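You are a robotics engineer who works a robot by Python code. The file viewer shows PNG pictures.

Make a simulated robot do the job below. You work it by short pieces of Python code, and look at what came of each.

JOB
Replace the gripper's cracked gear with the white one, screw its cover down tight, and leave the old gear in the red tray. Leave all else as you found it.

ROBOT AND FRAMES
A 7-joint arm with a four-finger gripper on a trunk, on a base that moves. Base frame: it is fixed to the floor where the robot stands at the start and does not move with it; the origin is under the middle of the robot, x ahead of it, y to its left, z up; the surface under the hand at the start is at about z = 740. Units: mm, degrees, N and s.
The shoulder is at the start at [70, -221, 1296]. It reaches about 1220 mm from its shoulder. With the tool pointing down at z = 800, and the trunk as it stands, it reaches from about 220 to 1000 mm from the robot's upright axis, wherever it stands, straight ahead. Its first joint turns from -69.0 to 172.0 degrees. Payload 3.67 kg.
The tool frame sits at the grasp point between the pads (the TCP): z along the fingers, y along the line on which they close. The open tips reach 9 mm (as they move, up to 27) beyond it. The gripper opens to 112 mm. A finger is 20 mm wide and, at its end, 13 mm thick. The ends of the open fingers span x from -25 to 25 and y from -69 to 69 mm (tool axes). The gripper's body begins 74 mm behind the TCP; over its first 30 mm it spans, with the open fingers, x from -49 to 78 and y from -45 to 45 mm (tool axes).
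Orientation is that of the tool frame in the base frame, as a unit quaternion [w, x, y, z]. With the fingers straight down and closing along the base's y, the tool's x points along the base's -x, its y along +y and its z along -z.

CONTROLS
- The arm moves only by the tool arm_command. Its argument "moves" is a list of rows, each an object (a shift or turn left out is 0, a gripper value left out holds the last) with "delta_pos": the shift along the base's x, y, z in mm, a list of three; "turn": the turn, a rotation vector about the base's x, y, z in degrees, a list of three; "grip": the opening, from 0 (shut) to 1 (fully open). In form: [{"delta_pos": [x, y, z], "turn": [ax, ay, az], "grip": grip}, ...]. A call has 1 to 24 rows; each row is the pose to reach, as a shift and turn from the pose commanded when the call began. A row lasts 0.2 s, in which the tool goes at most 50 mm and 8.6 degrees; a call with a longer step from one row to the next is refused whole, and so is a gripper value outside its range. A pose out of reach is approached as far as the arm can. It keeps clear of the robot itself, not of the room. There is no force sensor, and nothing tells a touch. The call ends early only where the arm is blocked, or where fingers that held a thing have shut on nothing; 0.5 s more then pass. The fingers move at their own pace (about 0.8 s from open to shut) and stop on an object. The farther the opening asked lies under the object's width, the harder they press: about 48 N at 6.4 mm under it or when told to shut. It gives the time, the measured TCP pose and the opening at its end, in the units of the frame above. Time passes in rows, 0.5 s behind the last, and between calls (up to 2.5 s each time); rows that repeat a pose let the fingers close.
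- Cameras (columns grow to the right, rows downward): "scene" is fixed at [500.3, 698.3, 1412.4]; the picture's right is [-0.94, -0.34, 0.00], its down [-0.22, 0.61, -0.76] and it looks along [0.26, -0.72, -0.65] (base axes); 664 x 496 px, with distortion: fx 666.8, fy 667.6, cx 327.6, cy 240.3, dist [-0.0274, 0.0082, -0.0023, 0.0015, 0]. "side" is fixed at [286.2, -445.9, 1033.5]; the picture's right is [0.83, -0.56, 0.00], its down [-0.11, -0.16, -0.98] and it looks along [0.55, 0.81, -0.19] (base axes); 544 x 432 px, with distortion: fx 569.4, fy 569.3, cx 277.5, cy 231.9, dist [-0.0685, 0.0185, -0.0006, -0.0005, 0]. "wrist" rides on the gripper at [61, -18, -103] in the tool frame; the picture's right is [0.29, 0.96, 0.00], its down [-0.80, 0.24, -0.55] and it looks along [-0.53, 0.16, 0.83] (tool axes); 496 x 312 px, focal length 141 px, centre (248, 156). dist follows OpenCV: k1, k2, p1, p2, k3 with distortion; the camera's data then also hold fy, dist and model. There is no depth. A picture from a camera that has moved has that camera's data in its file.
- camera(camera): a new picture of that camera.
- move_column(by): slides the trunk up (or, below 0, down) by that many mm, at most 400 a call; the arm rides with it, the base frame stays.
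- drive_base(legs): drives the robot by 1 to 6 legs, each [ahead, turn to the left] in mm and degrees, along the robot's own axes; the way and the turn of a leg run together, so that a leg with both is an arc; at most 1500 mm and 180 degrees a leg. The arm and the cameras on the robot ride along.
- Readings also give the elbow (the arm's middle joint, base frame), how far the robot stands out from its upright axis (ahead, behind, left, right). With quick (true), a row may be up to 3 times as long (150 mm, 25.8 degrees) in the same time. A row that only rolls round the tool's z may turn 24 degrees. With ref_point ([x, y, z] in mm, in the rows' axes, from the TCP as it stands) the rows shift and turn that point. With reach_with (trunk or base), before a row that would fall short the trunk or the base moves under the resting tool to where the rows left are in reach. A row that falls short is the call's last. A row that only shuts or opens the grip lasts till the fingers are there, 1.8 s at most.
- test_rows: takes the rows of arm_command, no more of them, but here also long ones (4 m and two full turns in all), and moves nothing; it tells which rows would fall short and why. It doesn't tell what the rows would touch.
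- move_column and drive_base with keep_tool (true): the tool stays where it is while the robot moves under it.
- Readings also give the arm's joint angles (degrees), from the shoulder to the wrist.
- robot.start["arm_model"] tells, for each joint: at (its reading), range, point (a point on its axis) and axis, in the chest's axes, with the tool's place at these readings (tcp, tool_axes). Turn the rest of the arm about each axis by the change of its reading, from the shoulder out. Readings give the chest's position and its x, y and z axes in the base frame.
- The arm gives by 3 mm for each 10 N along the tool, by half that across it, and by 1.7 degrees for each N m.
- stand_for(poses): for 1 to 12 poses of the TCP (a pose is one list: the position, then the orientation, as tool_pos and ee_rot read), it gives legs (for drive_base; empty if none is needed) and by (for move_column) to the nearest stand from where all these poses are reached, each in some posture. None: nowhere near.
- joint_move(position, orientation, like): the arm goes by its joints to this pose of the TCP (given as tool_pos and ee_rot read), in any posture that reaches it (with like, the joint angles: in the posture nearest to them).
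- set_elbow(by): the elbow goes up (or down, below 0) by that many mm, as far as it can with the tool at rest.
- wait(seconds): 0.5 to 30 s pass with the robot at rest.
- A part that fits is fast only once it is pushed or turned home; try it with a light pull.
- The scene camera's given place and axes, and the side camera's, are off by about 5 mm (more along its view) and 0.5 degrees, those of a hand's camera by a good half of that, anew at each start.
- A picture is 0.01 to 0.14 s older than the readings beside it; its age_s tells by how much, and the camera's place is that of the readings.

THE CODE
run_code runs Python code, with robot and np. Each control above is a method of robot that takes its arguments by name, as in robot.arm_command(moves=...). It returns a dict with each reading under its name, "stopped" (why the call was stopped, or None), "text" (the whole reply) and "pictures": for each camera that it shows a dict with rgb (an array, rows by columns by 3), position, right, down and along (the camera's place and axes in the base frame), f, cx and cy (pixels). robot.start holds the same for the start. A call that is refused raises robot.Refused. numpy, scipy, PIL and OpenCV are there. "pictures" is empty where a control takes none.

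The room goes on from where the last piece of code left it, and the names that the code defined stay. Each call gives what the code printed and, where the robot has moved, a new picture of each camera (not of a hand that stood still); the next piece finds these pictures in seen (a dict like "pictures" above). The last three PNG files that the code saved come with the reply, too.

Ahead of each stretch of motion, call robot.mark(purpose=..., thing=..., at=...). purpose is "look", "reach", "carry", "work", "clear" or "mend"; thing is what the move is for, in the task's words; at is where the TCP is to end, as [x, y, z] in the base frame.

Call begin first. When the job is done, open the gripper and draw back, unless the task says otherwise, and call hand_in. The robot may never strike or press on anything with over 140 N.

Request:
begin()

```text
The code runs in /workdir/runs/start0.
clock: 0.0
tool_pos: [671.3, 169.6, 952.5]
ee_rot: [0.0, 0.001, 1.0, 0.0]
grip_width: 112.0
joint angles: [128.2, -20.7, 25.9, 95.5, -16.4, -31.3, 45.9]
elbow: [470.6, -22.4, 1567.6]
trunk travel left (down, up): [-744.0, 96.0]
robot x, y, heading: [0.6, -1.5, 0.0]
stands out: [740.0, 280.0, 300.0, 308.0]
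chest position: [1.3, 0.9, 1295.3]
chest axes: [[1.0, 0.0, -0.0002], [0.0, 1.0, 0.0], [0.0002, 0.0, 1.0]]
at 0 s; pictures: scene, wrist, side
```

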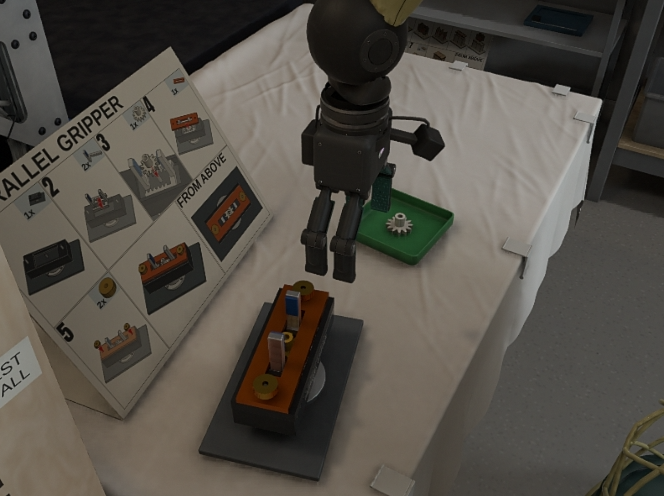

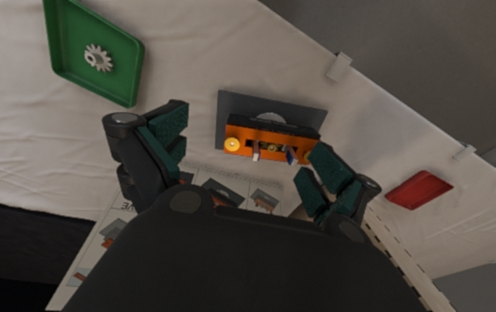

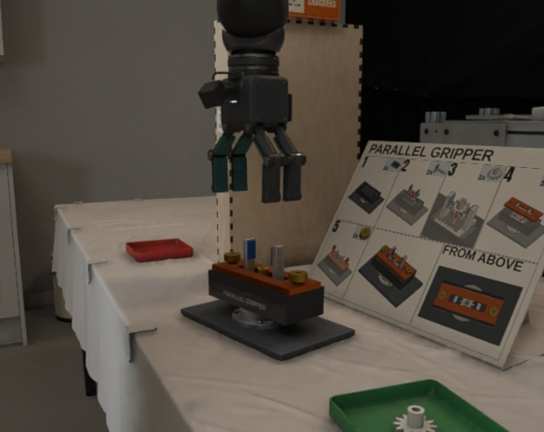

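```python
import cv2, os
from PIL import Image
print(os.getcwd())
print(robot.start.keys())
print(robot.start['text'])
print(robot.start['arm_model'])
P=robot.start['pictures']
for k,v in P.items():
    print(k,{a:b for a,b in v.items() if a!='rgb'})
def crop(p,box,s,name,gain=1.0):
    im=p['rgb'] if isinstance(p,dict) else p
    x0,y0,x1,y1=box
    c=cv2.resize(im[y0:y1,x0:x1],None,fx=s,fy=s,interpolation=cv2.INTER_CUBIC)
    c=np.clip(255*(c/255.*gain)**0.8,0,255).astype(np.uint8)
    Image.fromarray(c).save(name)
crop(P['scene'],(0,40,290,430),3,'a.png',1.4)
crop(P['scene'],(190,260,380,490),5,'b.png',1.4)
crop(P['side'],(170,220,370,370),6,'c.png',1.4)
```

```text
/workdir/runs/start0
dict_keys(['stopped', 'text', 'clock', 'tool_pos', 'ee_rot', 'grip_width', 'joint angles', 'elbow', 'trunk travel left (down, up)', 'robot x, y, heading', 'stands out', 'chest position', 'chest axes', 'pictures', 'arm_model'])
clock: 0.0
tool_pos: [671.3, 169.6, 952.5]
ee_rot: [0.0, 0.001, 1.0, 0.0]
grip_width: 112.0
joint angles: [128.2, -20.7, 25.9, 95.5, -16.4, -31.3, 45.9]
elbow: [470.6, -22.4, 1567.6]
trunk travel left (down, up): [-744.0, 96.0]
robot x, y, heading: [0.6, -1.5, 0.0]
stands out: [740.0, 280.0, 300.0, 308.0]
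chest position: [1.3, 0.9, 1295.3]
chest axes: [[1.0, 0.0, -0.0002], [0.0, 1.0, 0.0], [0.0002, 0.0, 1.0]]
{'at': [128.19, -20.71, 25.94, 95.53, -16.44, -31.29, 45.88], 'range': [[-66.0, 170.0], [-23.0, 147.0], [-147.0, 147.0], [2.0, 144.0], [-164.0, 164.0], [-115.0, 115.0], [-172.0, 172.0]], 'point': [[69.8, -136.1, 0.1], [69.8, -221.4, 0.1], [184.4, -166.3, 90.3], [467.9, -22.5, 271.6], [551.7, 49.1, 158.6], [669.8, 170.9, -120.3], [669.8, 170.9, -175.3]], 'axis': [[0.0, -1.0, 0.0], [0.6184, 0.0, -0.7858], [0.735, 0.3537, 0.5785], [-0.5205, 0.8411, 0.147], [0.3617, 0.3731, -0.8544], [0.7181, -0.6959, 0.0001], [0.0003, 0.0001, -1.0]], 'slides': [False, False, False, False, False, False, False], 'tcp': [669.8, 170.9, -341.8], 'tool_axes': [[-1.0, -0.0004, -0.0003], [-0.0004, 1.0, 0.0001], [0.0003, 0.0001, -1.0]]}
scene {'position': array([ 500.3,  698.3, 1412.4]), 'right': array([-0.9388, -0.3445,  0.    ]), 'down': array([-0.2223,  0.606 , -0.7638]), 'along': array([ 0.2631, -0.7171, -0.6455]), 'f': 666.8, 'cx': 327.6, 'cy': 240.3, 'fy': 667.6, 'dist': array([-0.0274,  0.0082, -0.0023,  0.0015,  0.    ]), 'model': 'radial', 'age_s': 0.049}
wrist {'position': array([ 609.5,  151.7, 1056.9]), 'right': array([-0.2887,  0.9574,  0.0016]), 'down': array([0.7971, 0.2395, 0.5544]), 'along': array([ 0.5304,  0.1614, -0.8322]), 'f': 140.6, 'cx': 248.0, 'cy': 156.0, 'age_s': 0.023}
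side {'position': array([ 286.2, -445.9, 1033.5]), 'right': array([ 0.8277, -0.5612,  0.    ]), 'down': array([-0.1066, -0.1572, -0.9818]), 'along': array([ 0.551 ,  0.8126, -0.19  ]), 'f': 569.4, 'cx': 277.5, 'cy': 231.9, 'fy': 569.3, 'dist': array([-0.0685,  0.0185, -0.0006, -0.0005,  0.    ]), 'model': 'radial', 'age_s': 0.037}
at 0 s; pictures: a.png, b.png, c.png
```

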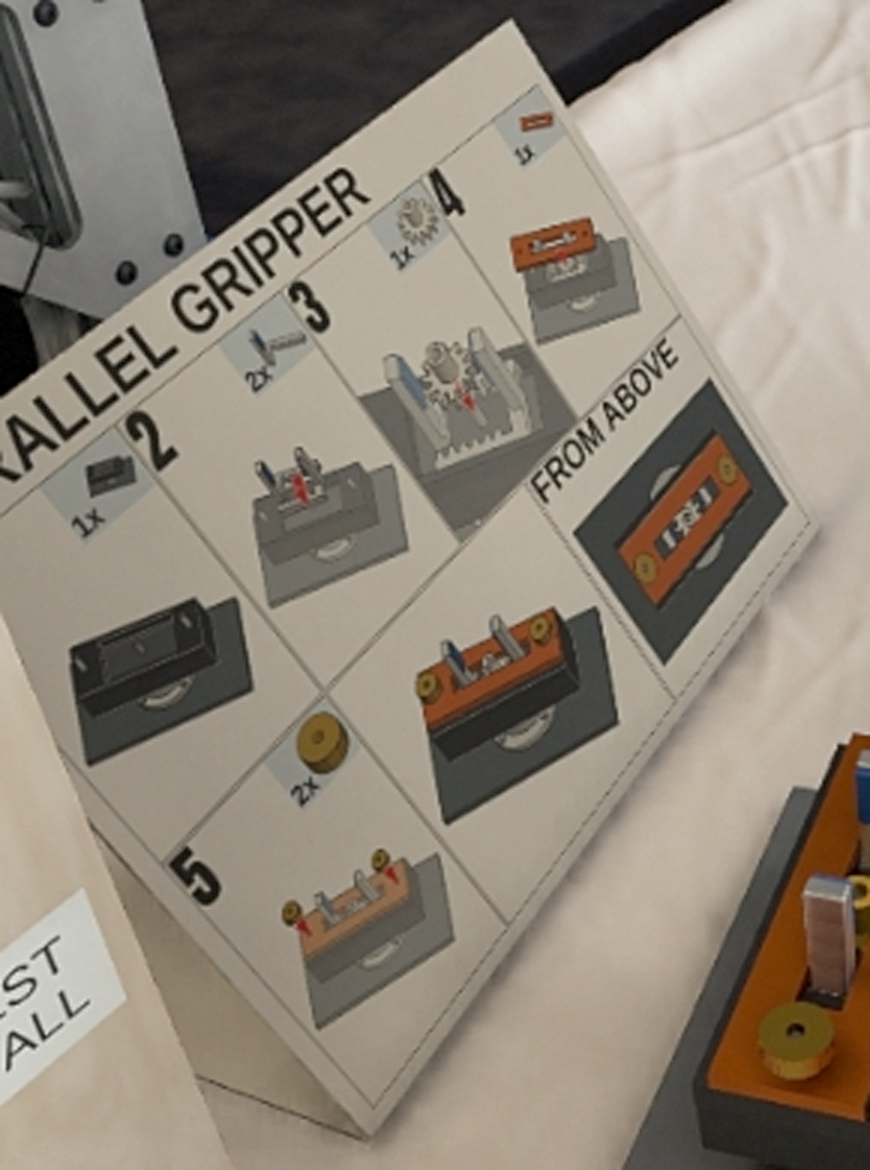

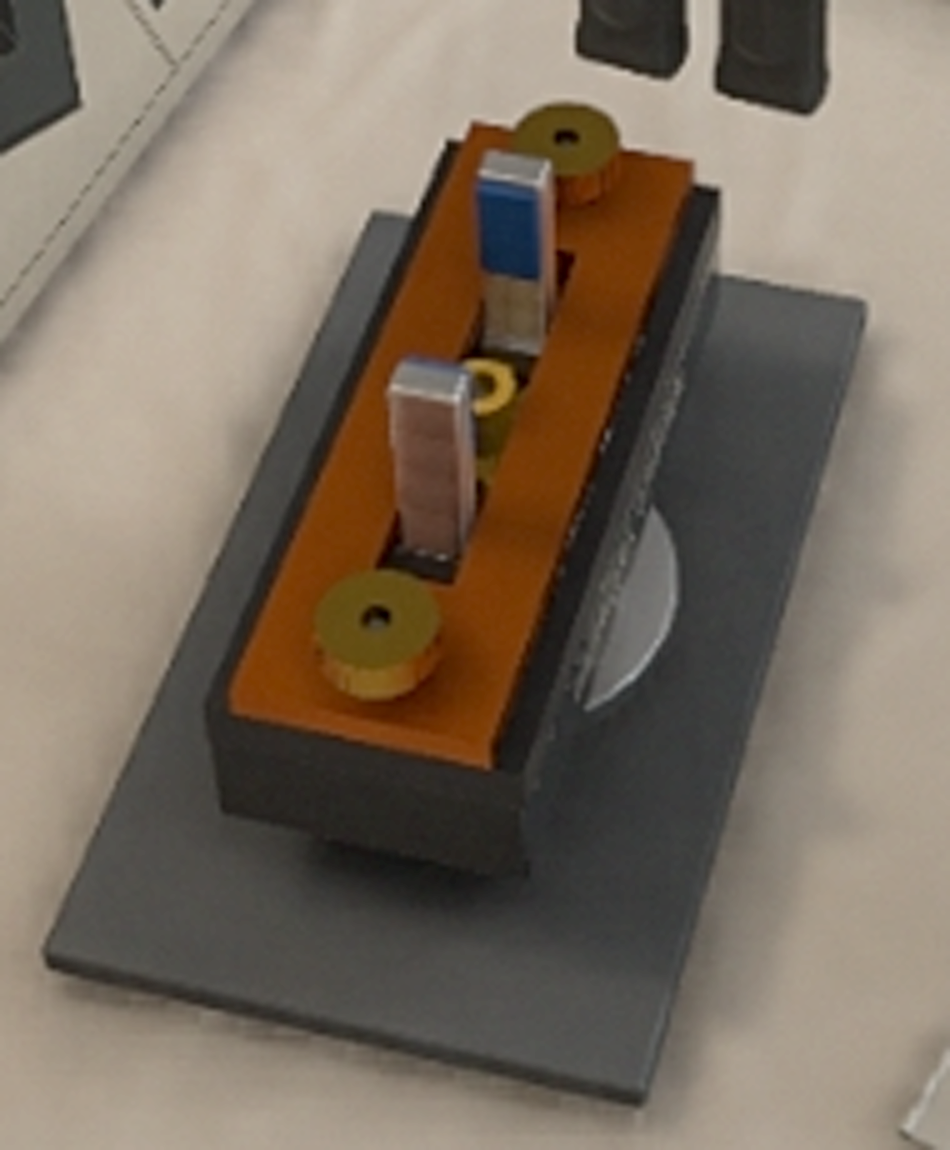

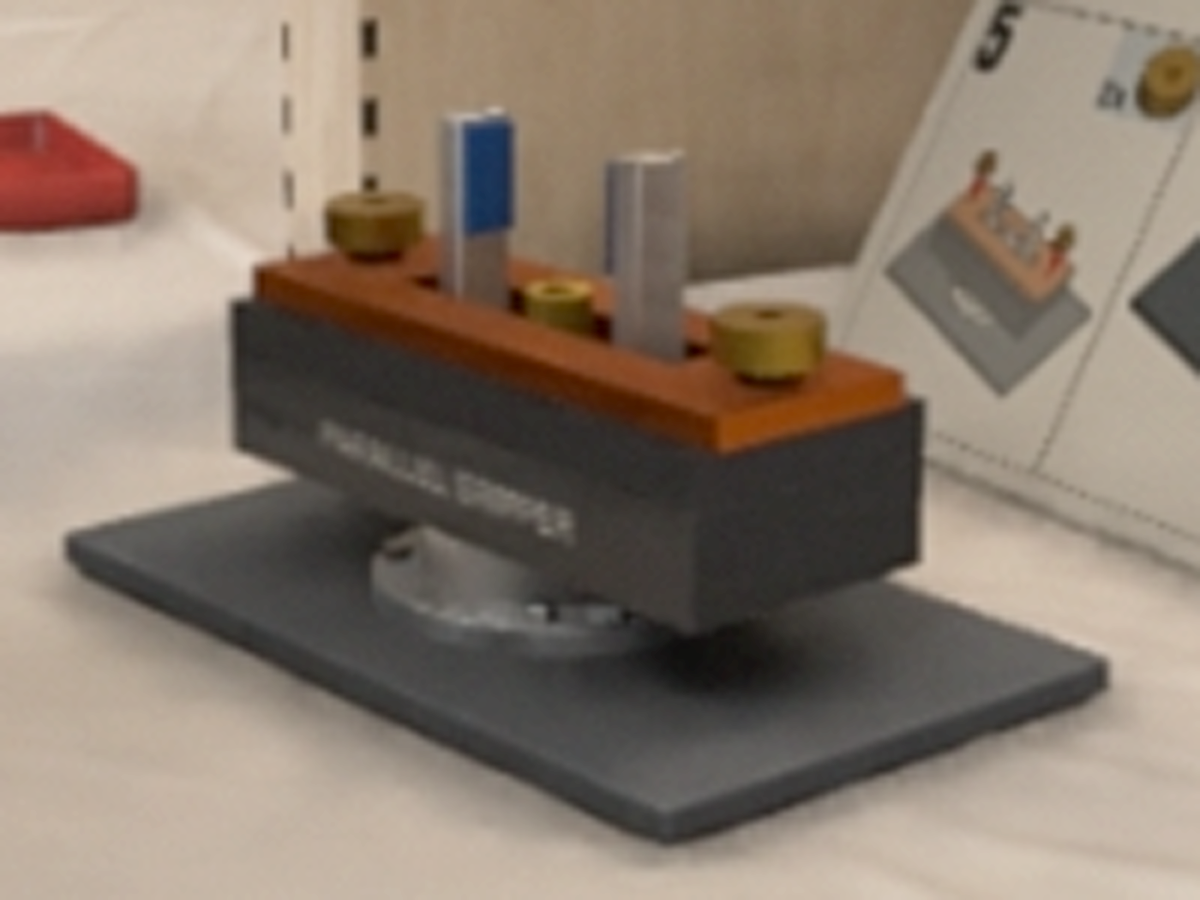

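```python
def avg(cam,n=6):
    ims=[]
    for i in range(n):
        r=robot.camera(camera=cam); p=r['pictures'][cam]; ims.append(p['rgb'].astype(float))
    q=dict(p); q['rgb']=np.mean(ims,0).astype(np.float32); 
    print(cam,np.std(ims,0).mean(), r.get('clock'))
    return q
A={c:avg(c,4) for c in ['scene','side','wrist']}
def crop(p,box,s,name,gain=1.4,grid=0):
    im=p['rgb'] if isinstance(p,dict) else p
    x0,y0,x1,y1=box
    c=cv2.resize(im[y0:y1,x0:x1].astype(np.float32),None,fx=s,fy=s,interpolation=cv2.INTER_CUBIC)
    c=np.clip(255*(np.clip(c,0,None)/255.*gain)**0.8,0,255).astype(np.uint8)
    if name: Image.fromarray(c).save(name)
    return c
crop(A['side'],(310,130,544,370),5,'a.png',1.4)
crop(A['wrist'],(0,0,496,312),2.5,'b.png',1.4)
crop(A['wrist'],(205,80,345,190),8,'c.png',1.4)
```

```text
scene 0.6032723940194141 None
side 0.6044982961138442 None
wrist 2.034864787659869 None
at 0 s; pictures: a.png, b.png, c.png
```

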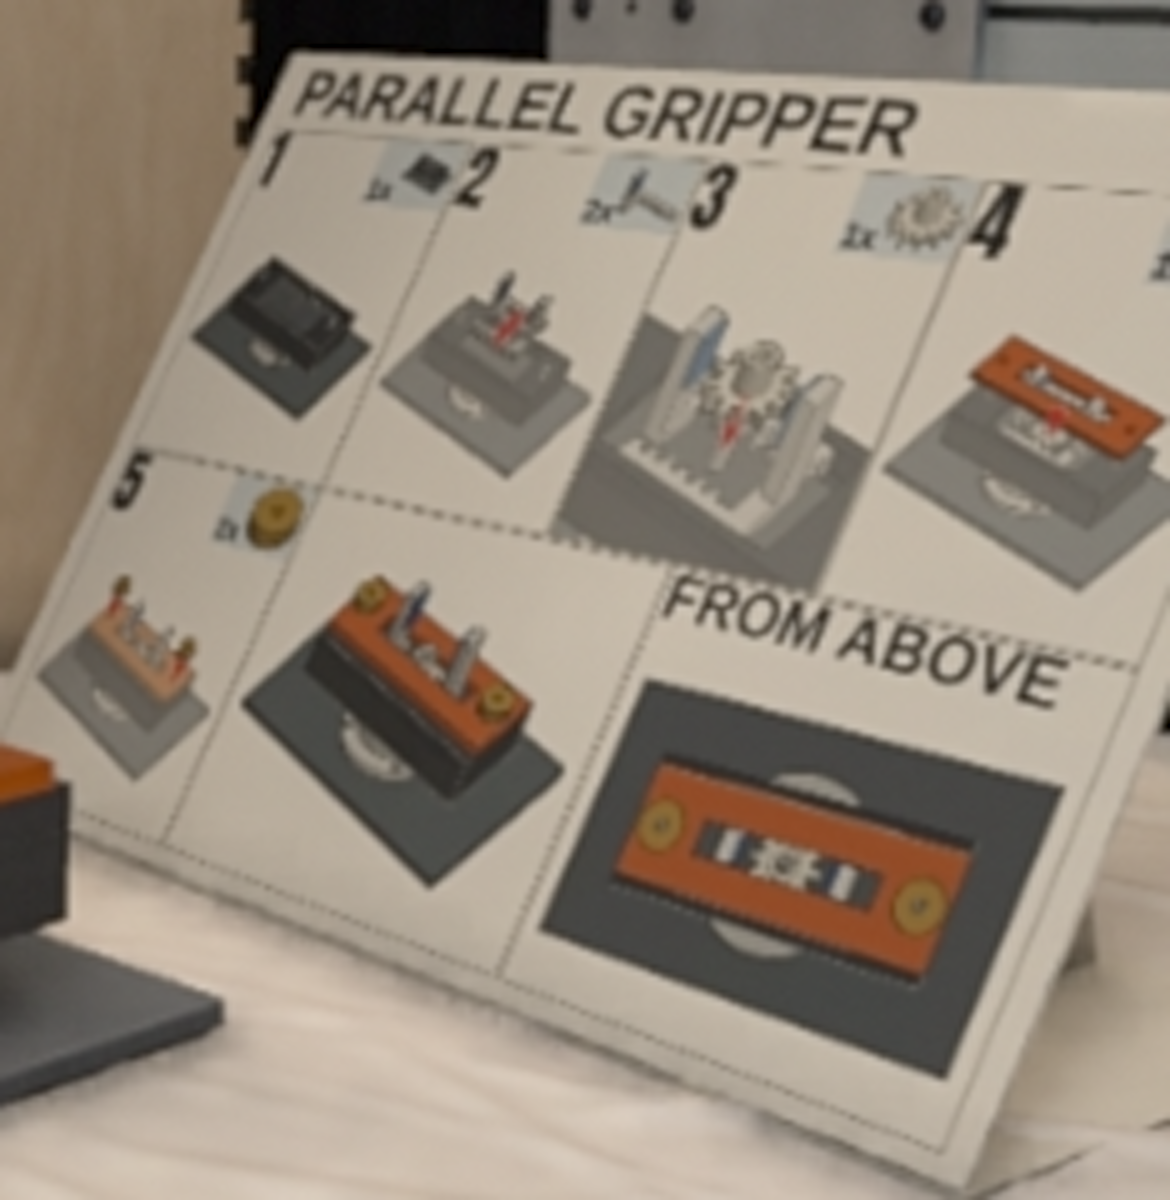

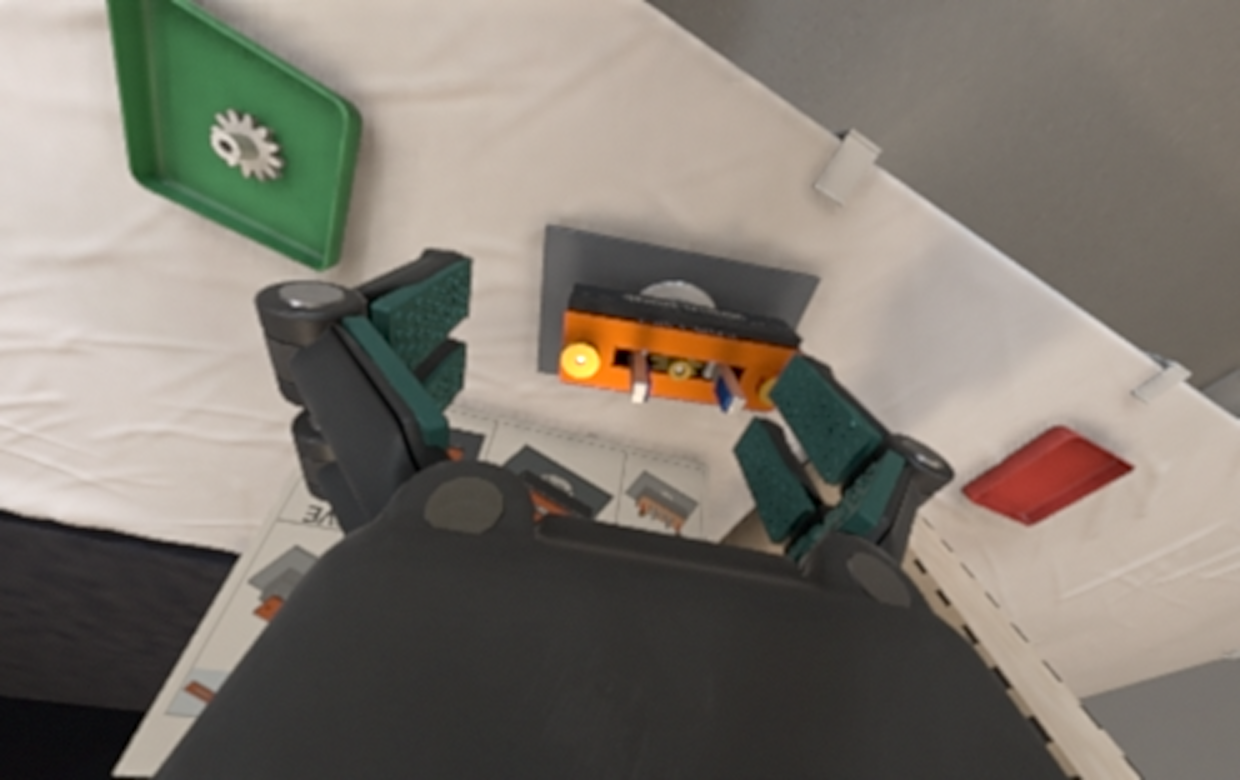

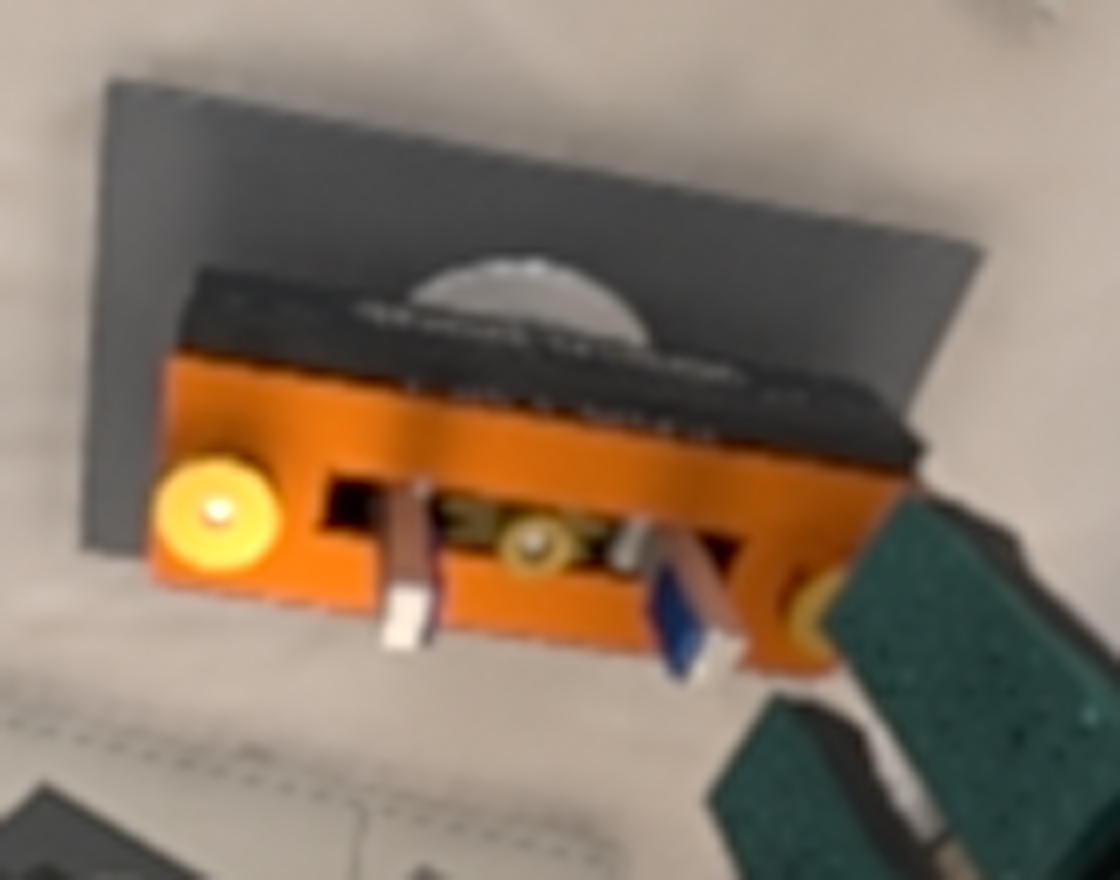

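```python
from scipy.spatial.transform import Rotation as Rot
from scipy.optimize import least_squares
np.set_printoptions(precision=2,suppress=True,linewidth=150)
def camR(p):
    R=np.array([p['right'],p['down'],p['along']],float); u,s,vt=np.linalg.svd(R); return u@vt
def proj(p,X):
    X=np.atleast_2d(np.asarray(X,float)); c=(X-p['position'])@camR(p).T
    x=c[:,0]/c[:,2]; y=c[:,1]/c[:,2]
    if 'dist' in p:
        k1,k2,p1,p2,k3=p['dist']; r2=x*x+y*y; rad=1+k1*r2+k2*r2*r2
        x,y=x*rad+2*p1*x*y+p2*(r2+2*x*x), y*rad+p1*(r2+2*y*y)+2*p2*x*y
    return np.c_[p['f']*x+p['cx'],p.get('fy',p['f'])*y+p['cy']]
def ray(p,uv):
    K=np.array([[p['f'],0,p['cx']],[0,p.get('fy',p['f']),p['cy']],[0,0,1.]])
    n=cv2.undistortPoints(np.array([[uv]],float),K,np.array(p.get('dist',np.zeros(5)),float))[0,0]
    d=np.array([n[0],n[1],1])@camR(p); return np.array(p['position'],float),d/np.linalg.norm(d)
def onz(p,uv,z):
    o,d=ray(p,uv); return o+d*(z-o[2])/d[2]
def tri(obs):
    M=np.zeros((3,3));b=np.zeros(3); rs=[ray(p,uv) for p,uv in obs]
    for o,d in rs:
        Q=np.eye(3)-np.outer(d,d); M+=Q;b+=Q@o
    X=np.linalg.solve(M,b)
    return X,np.array([np.linalg.norm(np.cross(X-o,d)) for o,d in rs])
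def px(o,s,X,Y): return (o[0]+(X+.5)/s-.5,o[1]+(Y+.5)/s-.5)
sc=dict(nP=(376,617),nM=(566,137),cPP=(230,688),cMP=(494,741),cMM=(694,162),cPM=(472,122),pPP=(46,952),pMP=(645,1089),pMM=(868,303),pPM=(372,212),hub=(484,386))
sd=dict(nP=(375,200),nM=(770,314),cMP=(254,268),cMM=(720,420),cPM=(905,373),pMP=(66,538),pMM=(668,815),pPM=(1108,660),hub=(558,290))
wr=dict(nM=(217,512),hub=(537,545),cMM=(170,355),cPM=(150,580),cMP=(915,478),pMM=(110,80),pMP=(985,250),pPM=(82,548))
O={'scene':{k:px((190,260),5,*v) for k,v in sc.items()},'side':{k:px((170,220),6,*v) for k,v in sd.items()},'wrist':{k:px((205,80),8,*v) for k,v in wr.items()}}
for k in sc:
    ob=[(A[c],O[c][k]) for c in O if k in O[c]]
    if len(ob)>1: print(k,*tri(ob), tri(ob[:2]))
crop(A['scene'],(350,180,460,275),9,'a.png',1.3)
crop(A['side'],(320,370,520,432),6,'b.png',1.3)
crop(A['side'],(190,60,320,215),7,'c.png',2.5)
```

```text
nP [713.78 305.22 835.43] [3.41 3.41] (array([713.78, 305.22, 835.43]), array([3.41, 3.41]))
nM [731.22 157.36 836.48] [3.31 3.81 2.16] (array([730.24, 155.24, 835.82]), array([3.19, 3.19]))
cMP [684.25 314.91 819.28] [2.2  4.09 2.02] (array([683.14, 314.98, 819.26]), array([3.11, 3.11]))
cMM [704.71 139.18 820.31] [3.13 3.71 2.49] (array([703.35, 136.95, 819.77]), array([2.93, 2.93]))
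cPM [762.17 146.25 820.96] [3.52 4.62 2.9 ] (array([760.75, 143.98, 820.07]), array([3.6, 3.6]))
pMP [641.03 342.01 747.78] [2.59 4.2  2.66] (array([639.71, 340.54, 747.13]), array([3.1, 3.1]))
pMM [667.74 105.86 748.39] [3.54 3.22 3.35] (array([665.93, 102.87, 748.37]), array([2.39, 2.39]))
pPM [805.1  121.94 749.33] [4.13 4.33 2.36] (array([804.14, 119.91, 748.96]), array([3.9, 3.9]))
hub [722.3  231.63 827.62] [2.89 4.21 2.61] (array([721.16, 229.65, 826.56]), array([3.15, 3.15]))
at 0 s; pictures: a.png, b.png, c.png
```

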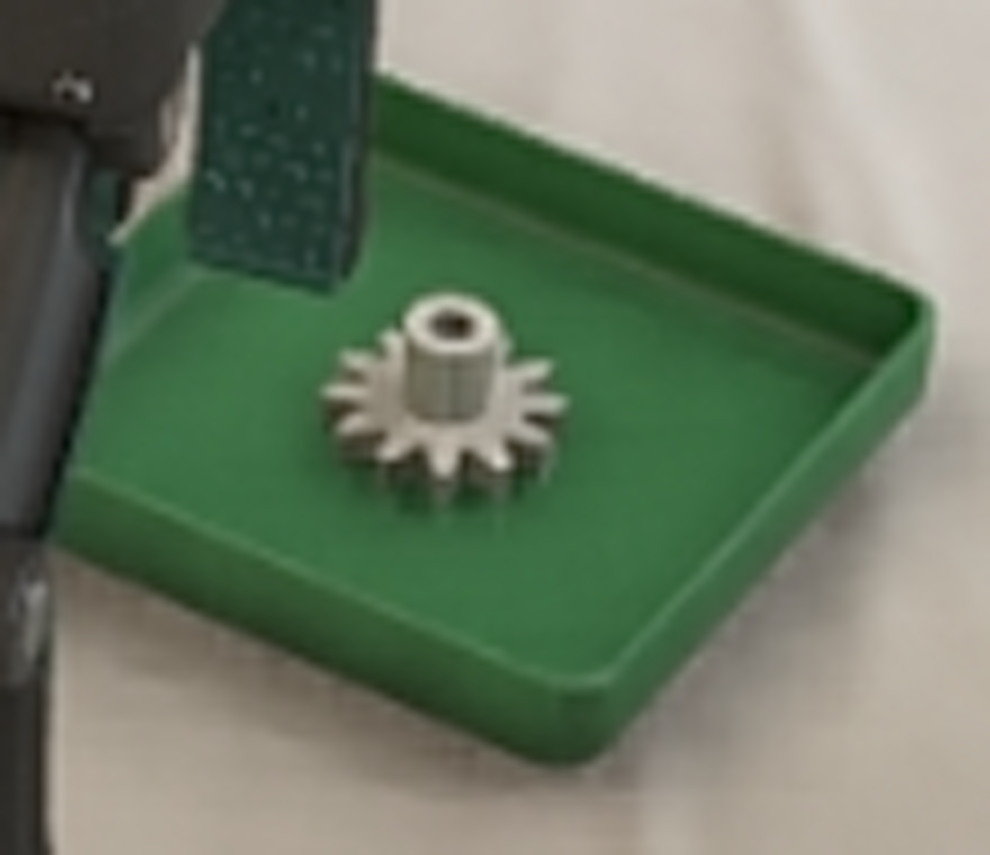

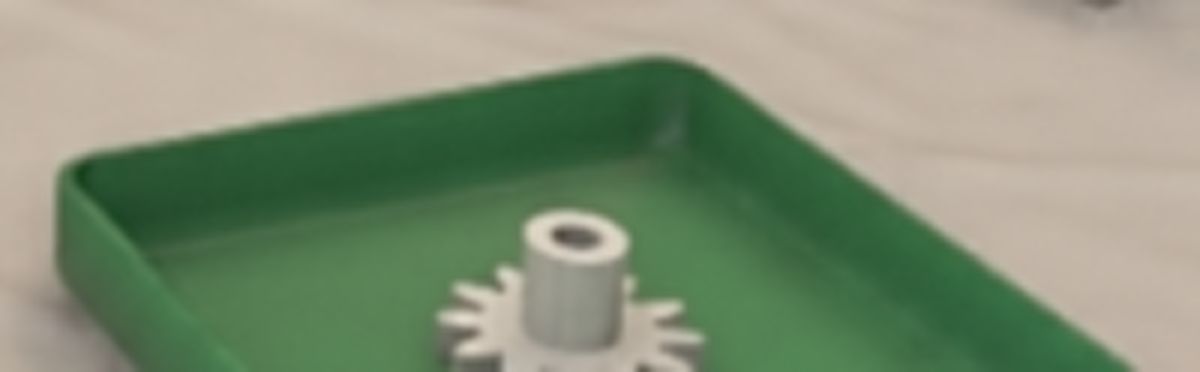

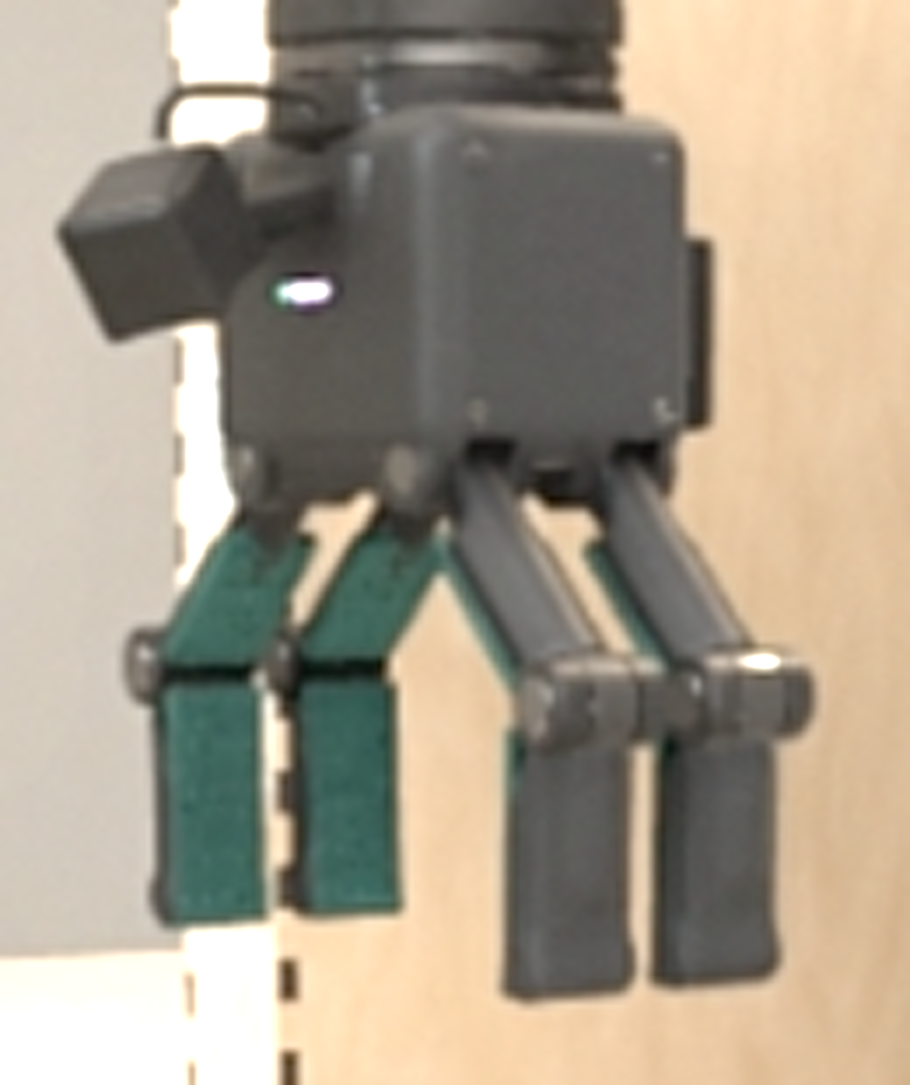

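```python
def q2R(q): return Rot.from_quat([q[1],q[2],q[3],q[0]]).as_matrix()
def R2q(R): x,y,z,w=Rot.from_matrix(R).as_quat(); return [w,x,y,z]
S=dict(pos=np.array(robot.start['tool_pos']),R=q2R(robot.start['ee_rot']))
def over(p,box,s,name,pts=None,lines=None,gain=1.4,rad=3):
    c=crop(p,box,s,None,gain).copy()
    f=lambda X:((proj(p,X)-np.array(box[:2])+.5)*s-.5)
    if lines is not None:
        for L in lines: cv2.polylines(c,[np.round(f(L)*16).astype(np.int32)],False,(0,255,255),1,cv2.LINE_AA,4)
    if pts is not None:
        for u in f(pts): cv2.circle(c,(int(round(u[0])),int(round(u[1]))),rad,(255,0,0),-1)
    if name: Image.fromarray(c).save(name)
    return c
tips=np.array([[x,y,9] for x in(-25,-5,5,25) for y in(-69,-56,56,69)])
W=tips@S['R'].T+S['pos']
over(A['side'],(200,140,310,215),10,'a.png',W,gain=2.2)
over(A['scene'],(290,160,410,290),8,'b.png',W,gain=2.2)
over(A['wrist'],(90,85,390,235),4,'c.png',W,gain=2.2)
print(A['wrist']['position'], (A['wrist']['position']-S['pos'])@S['R'], camR(A['wrist'])@S['R'])
```

```text
[ 609.5  151.7 1056.9] [  61.76  -18.02 -104.4 ] [[ 0.29  0.96 -0.  ]
 [-0.8   0.24 -0.55]
 [-0.53  0.16  0.83]]
at 0 s; pictures: a.png, b.png, c.png
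```

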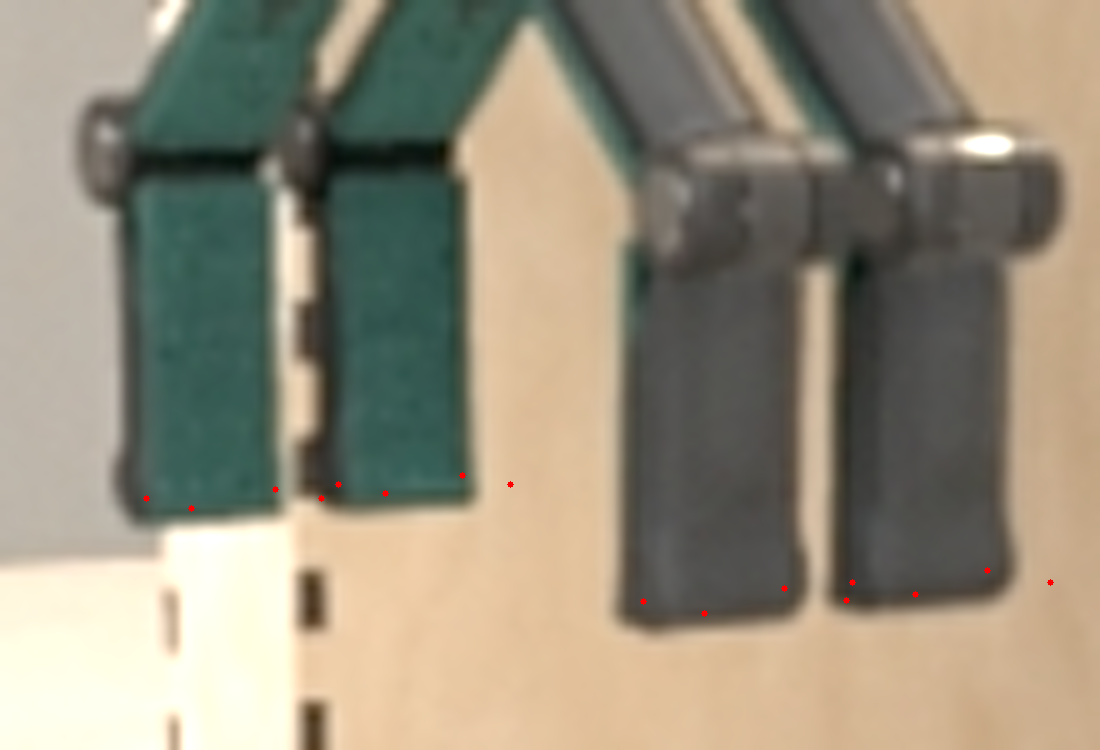

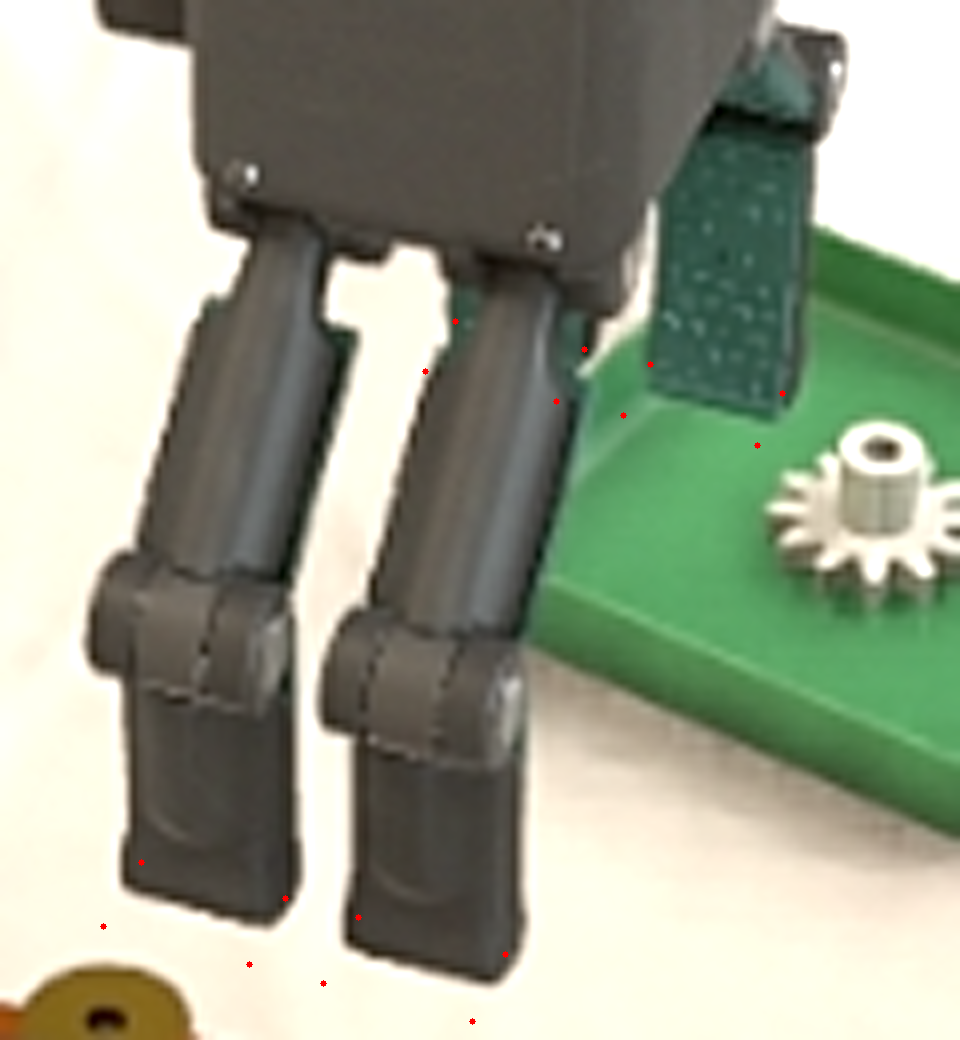

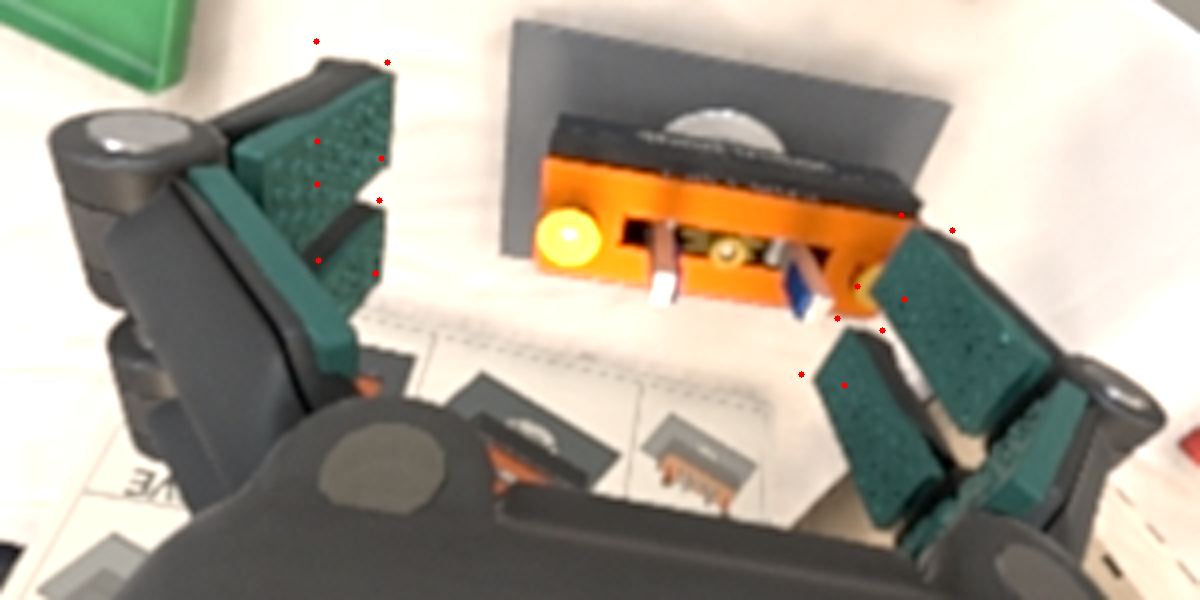

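```python
W0p=np.array([61.,-18.,-103.]); W0R=camR(A['wrist'])@S['R']
def adj(p,d):
    q=dict(p); R=Rot.from_rotvec(np.radians(d[3:6])).as_matrix()@camR(p)
    q['position']=np.array(p['position'])+np.array(d[:3])@camR(p); q['right'],q['down'],q['along']=R; return q
TO={'wrist':[((25,-56,9),(395,74)),((5,-56,9),(391,166)),((-5,-56,9),(386,210)),((-25,-56,9),(381,278)),((25,56,9),(917,227)),((5,56,9),(872,295)),((-5,56,9),(851,328)),((-25,56,9),(815,381))],
'side':[((25,56,9),(143,522)),((5,56,9),(280,513)),((-5,56,9),(340,507)),((-25,56,9),(474,500))],
'scene':[((25,-56,9),(778,420)),((5,-56,9),(646,390))]}
cr={'wrist':((90,85),4),'side':((200,140),10),'scene':((290,160),8)}
TO={c:[(np.array(X,float),px(*cr[c],*u)) for X,u in v] for c,v in TO.items()}
O['scene']['g']=px((350,180),9,452,322); O['side']['g']=px((320,370),6,577,236); O['wrist']['g']=px((0,0),2.5,225,146)
def Rz(a): return Rot.from_euler('z',a,degrees=True).as_matrix()
def model(m):
    cx,cy,yaw,cw,cl,cz,pw,pl,pz,nd,nz,hz,gx,gy,gz=m
    L=dict(nP=(0,nd,nz),nM=(0,-nd,nz),hub=(0,0,hz))
    for a,sa in(('P',1),('M',-1)):
        for b,sb in(('P',1),('M',-1)):
            L['c'+a+b]=(sa*cw,sb*cl,cz); L['p'+a+b]=(sa*pw,sb*pl,pz)
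    D={k:Rz(yaw)@np.array(v)+[cx,cy,0] for k,v in L.items()}; D['g']=np.array([gx,gy,gz]); return D
cams=['scene','side','wrist']
T0=np.array([670.7,169.8,953.5])
def res(x):
    D=model(x[18:]); r=[]
    for i,c in enumerate(cams):
        d=x[6*i:6*i+6]; p=adj(A[c],d); k=0.6 if c=='wrist' else 1
        r+=list(d/np.array([3,3,5,.3,.3,.3])/k)
        for n,u in O[c].items(): r+=list((proj(p,D[n])[0]-u)/0.4)
        for X,u in TO[c]: r+=list((proj(p,S['R']@X+T0)[0]-u)/1.0)
    return np.array(r)
x0=np.r_[np.zeros(18),722,230,6.5,29,90,820,70,120,748,75,836,827,*tri([(A[c],O[c]['g']) for c in cams])[0]]
so=least_squares(res,x0); print(so.cost,len(so.fun)); print(so.x[:18].reshape(3,6)); print(so.x[18:]); print(np.sqrt(np.diag(np.linalg.inv(so.jac.T@so.jac)))[18:])
CAL={c:so.x[6*i:6*i+6] for i,c in enumerate(cams)}; B={c:adj(A[c],CAL[c]) for c in cams}
print(so.fun.round(1))
```

```text
29.46731020272055 108
[[ 0.18  0.48  8.42  0.22  0.16  0.25]
 [ 0.44 -2.48 -0.13  0.03 -0.32 -0.01]
 [-2.07 -1.95 -0.22  0.09  0.06 -0.05]]
[ 725.04  230.2     6.55   29.06   88.86  819.11   69.28  118.52  747.5    74.75  834.93  825.92  680.03 -108.93  765.14]
[0.67 0.61 0.14 0.24 0.46 0.97 0.38 0.58 1.29 0.46 0.93 1.02 0.85 1.4  1.33]
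[ 0.1  0.2  1.7  0.7  0.5  0.8  0.8 -0.4 -0.1 -0.4  1.  -0.4 -0.4  0.9  0.4  0.5 -0.4  0.7  0.  -0.5  0.5  0.1 -0.7 -0.1  0.5  0.3 -2.  -0.3  0.2
  0.1  0.3 -0.3 -0.2 -0.4  0.1 -0.8 -0.   0.1 -1.1 -0.   0.4  0.6  0.   0.4 -0.3  0.2 -1.5  0.  -0.5 -0.4  0.5  0.  -0.4  0.2  0.2 -0.1  0.8  0.2
  0.3 -0.2  0.8 -0.6  0.2 -0.7  0.5 -0.6 -0.3 -0.9 -1.1 -1.1 -0.1  0.5  0.3 -0.3 -0.9  1.  -1.5  0.1  0.6  0.3  0.2 -1.   3.5  1.6 -1.6 -0.  -0.7
 -0.6 -0.8  0.4  0.3 -0.2  0.8 -0.8  0.2  0.1  0.7 -0.5  0.7  0.8 -0.5 -1.  -0.8 -0.3 -0.7 -0.7 -0.8  0.2]
at 0 s; pictures: none, as the robot has not moved
```

```python
C0=np.array([so.x[18],so.x[19],0]); YAW=so.x[20]
def toL(X): return (np.asarray(X)-C0)@Rz(YAW)
def toW(L): return np.asarray(L,float)@Rz(YAW).T+C0
s_=lambda X,Y:(B['scene'],px((190,260),5,X,Y)); d_=lambda X,Y:(B['side'],px((170,220),6,X,Y)); w_=lambda X,Y:(B['wrist'],px((205,80),8,X,Y))
for n,ob in dict(jawP=[s_(430,378),d_(476,115),w_(718,652)],jawM=[s_(516,166),d_(648,157),w_(406,617)],
   hMM=[s_(720,190),d_(697,458)],hMP=[s_(524,774),d_(230,303)],hPM=[s_(446,141),d_(925,401)],cbMP=[s_(492,768),d_(254,298)],hbMP=[s_(528,877),d_(234,447)]).items():
    X,e=tri(ob); print(n,toL(X),e)
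for u in [(378,566),(455,583),(575,254)]: print('slot',toL(onz(*s_(*u),819.1)))
for u in [(315,617),(440,622),(512,137),(620,142)]: print('nut',toL(onz(*s_(*u),835)))
# sheet
for n,u,v in [('sheet bottom +y',(123,419),(305,287)),('sheet bottom -y',(274,215),(503,368))]:
    print(n,onz(B['scene'],u,740),onz(B['side'],v,740))
print('top -y scene ray',[onz(B['scene'],(171,46),z) for z in (950,975,1000)])
print('top +y side ray',[onz(B['side'],(368,140),z) for z in (980,990,1000,1010)])
# red tray
print(tri([(B['side'],(159,245)),(B['wrist'],(419,190))]))
for u in [(424,170),(454,187),(411,210),(385,196)]: print(onz(B['wrist'],u,760))
def circ(c,r,n=40): t=np.linspace(0,2*np.pi,n+1); return np.c_[c[0]+r*np.cos(t),c[1]+r*np.sin(t),np.full(n+1,c[2])]
def rect(x0,x1,y0,y1,z): return toW([(x0,y0,z),(x1,y0,z),(x1,y1,z),(x0,y1,z),(x0,y0,z)])
Ls=[circ(toW((0,s*75,z)),14) for s in(1,-1) for z in(835,823)]+[rect(-29,29,-89,89,z) for z in(819,812)]+[circ(toW((0,0,826)),8)]
over(B['side'],(195,230,335,330),9,'a.png',lines=Ls)
over(B['scene'],(220,270,350,440),7,'b.png',lines=Ls)
crop(B['side'],(110,225,210,275),10,'c.png')
```

```text
jawP [ -0.85  33.32 864.39] [0.78 1.2  1.9 ]
jawM [ -0.34 -32.74 864.98] [0.33 0.33 0.4 ]
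hMM [-35.28 -88.95 811.48] [0.44 0.44]
hMP [-35.84  89.57 811.07] [0.18 0.18]
hPM [ 36.11 -89.07 810.94] [0.09 0.09]
cbMP [-28.63  89.58 811.04] [0.06 0.06]
hbMP [-35.57  89.57 772.49] [0.3 0.3]
slot [  8.8   50.28 819.1 ]
slot [ -9.06  50.63 819.1 ]
slot [ -8.35 -51.59 819.1 ]
nut [ 12.78  78.21 835.  ]
nut [-13.29  73.01 835.  ]
nut [ 12.67 -71.23 835.  ]
nut [-13.4  -75.94 835.  ]
sheet bottom +y [887.01 347.53 740.  ] [892.98 348.65 740.  ]
sheet bottom -y [877.47 -69.98 740.  ] [881.48 -70.45 740.  ]
top -y scene ray [array([1093.01, -172.7 ,  950.  ]), array([1060.67, -125.33,  975.  ]), array([1028.32,  -77.96, 1000.  ])]
top +y side ray [array([1541.69,  880.79,  980.  ]), array([1317.42,  643.7 ,  990.  ]), array([1093.15,  406.61, 1000.  ]), array([ 868.88,  169.52, 1010.  ])]
(array([764.91, 719.03, 768.03]), array([2.32, 2.32]))
[704.43 677.93 760.  ]
[728.21 825.99 760.  ]
[850.58 803.45 760.  ]
[819.05 660.91 760.  ]
at 0 s; pictures: a.png, b.png, c.png
```

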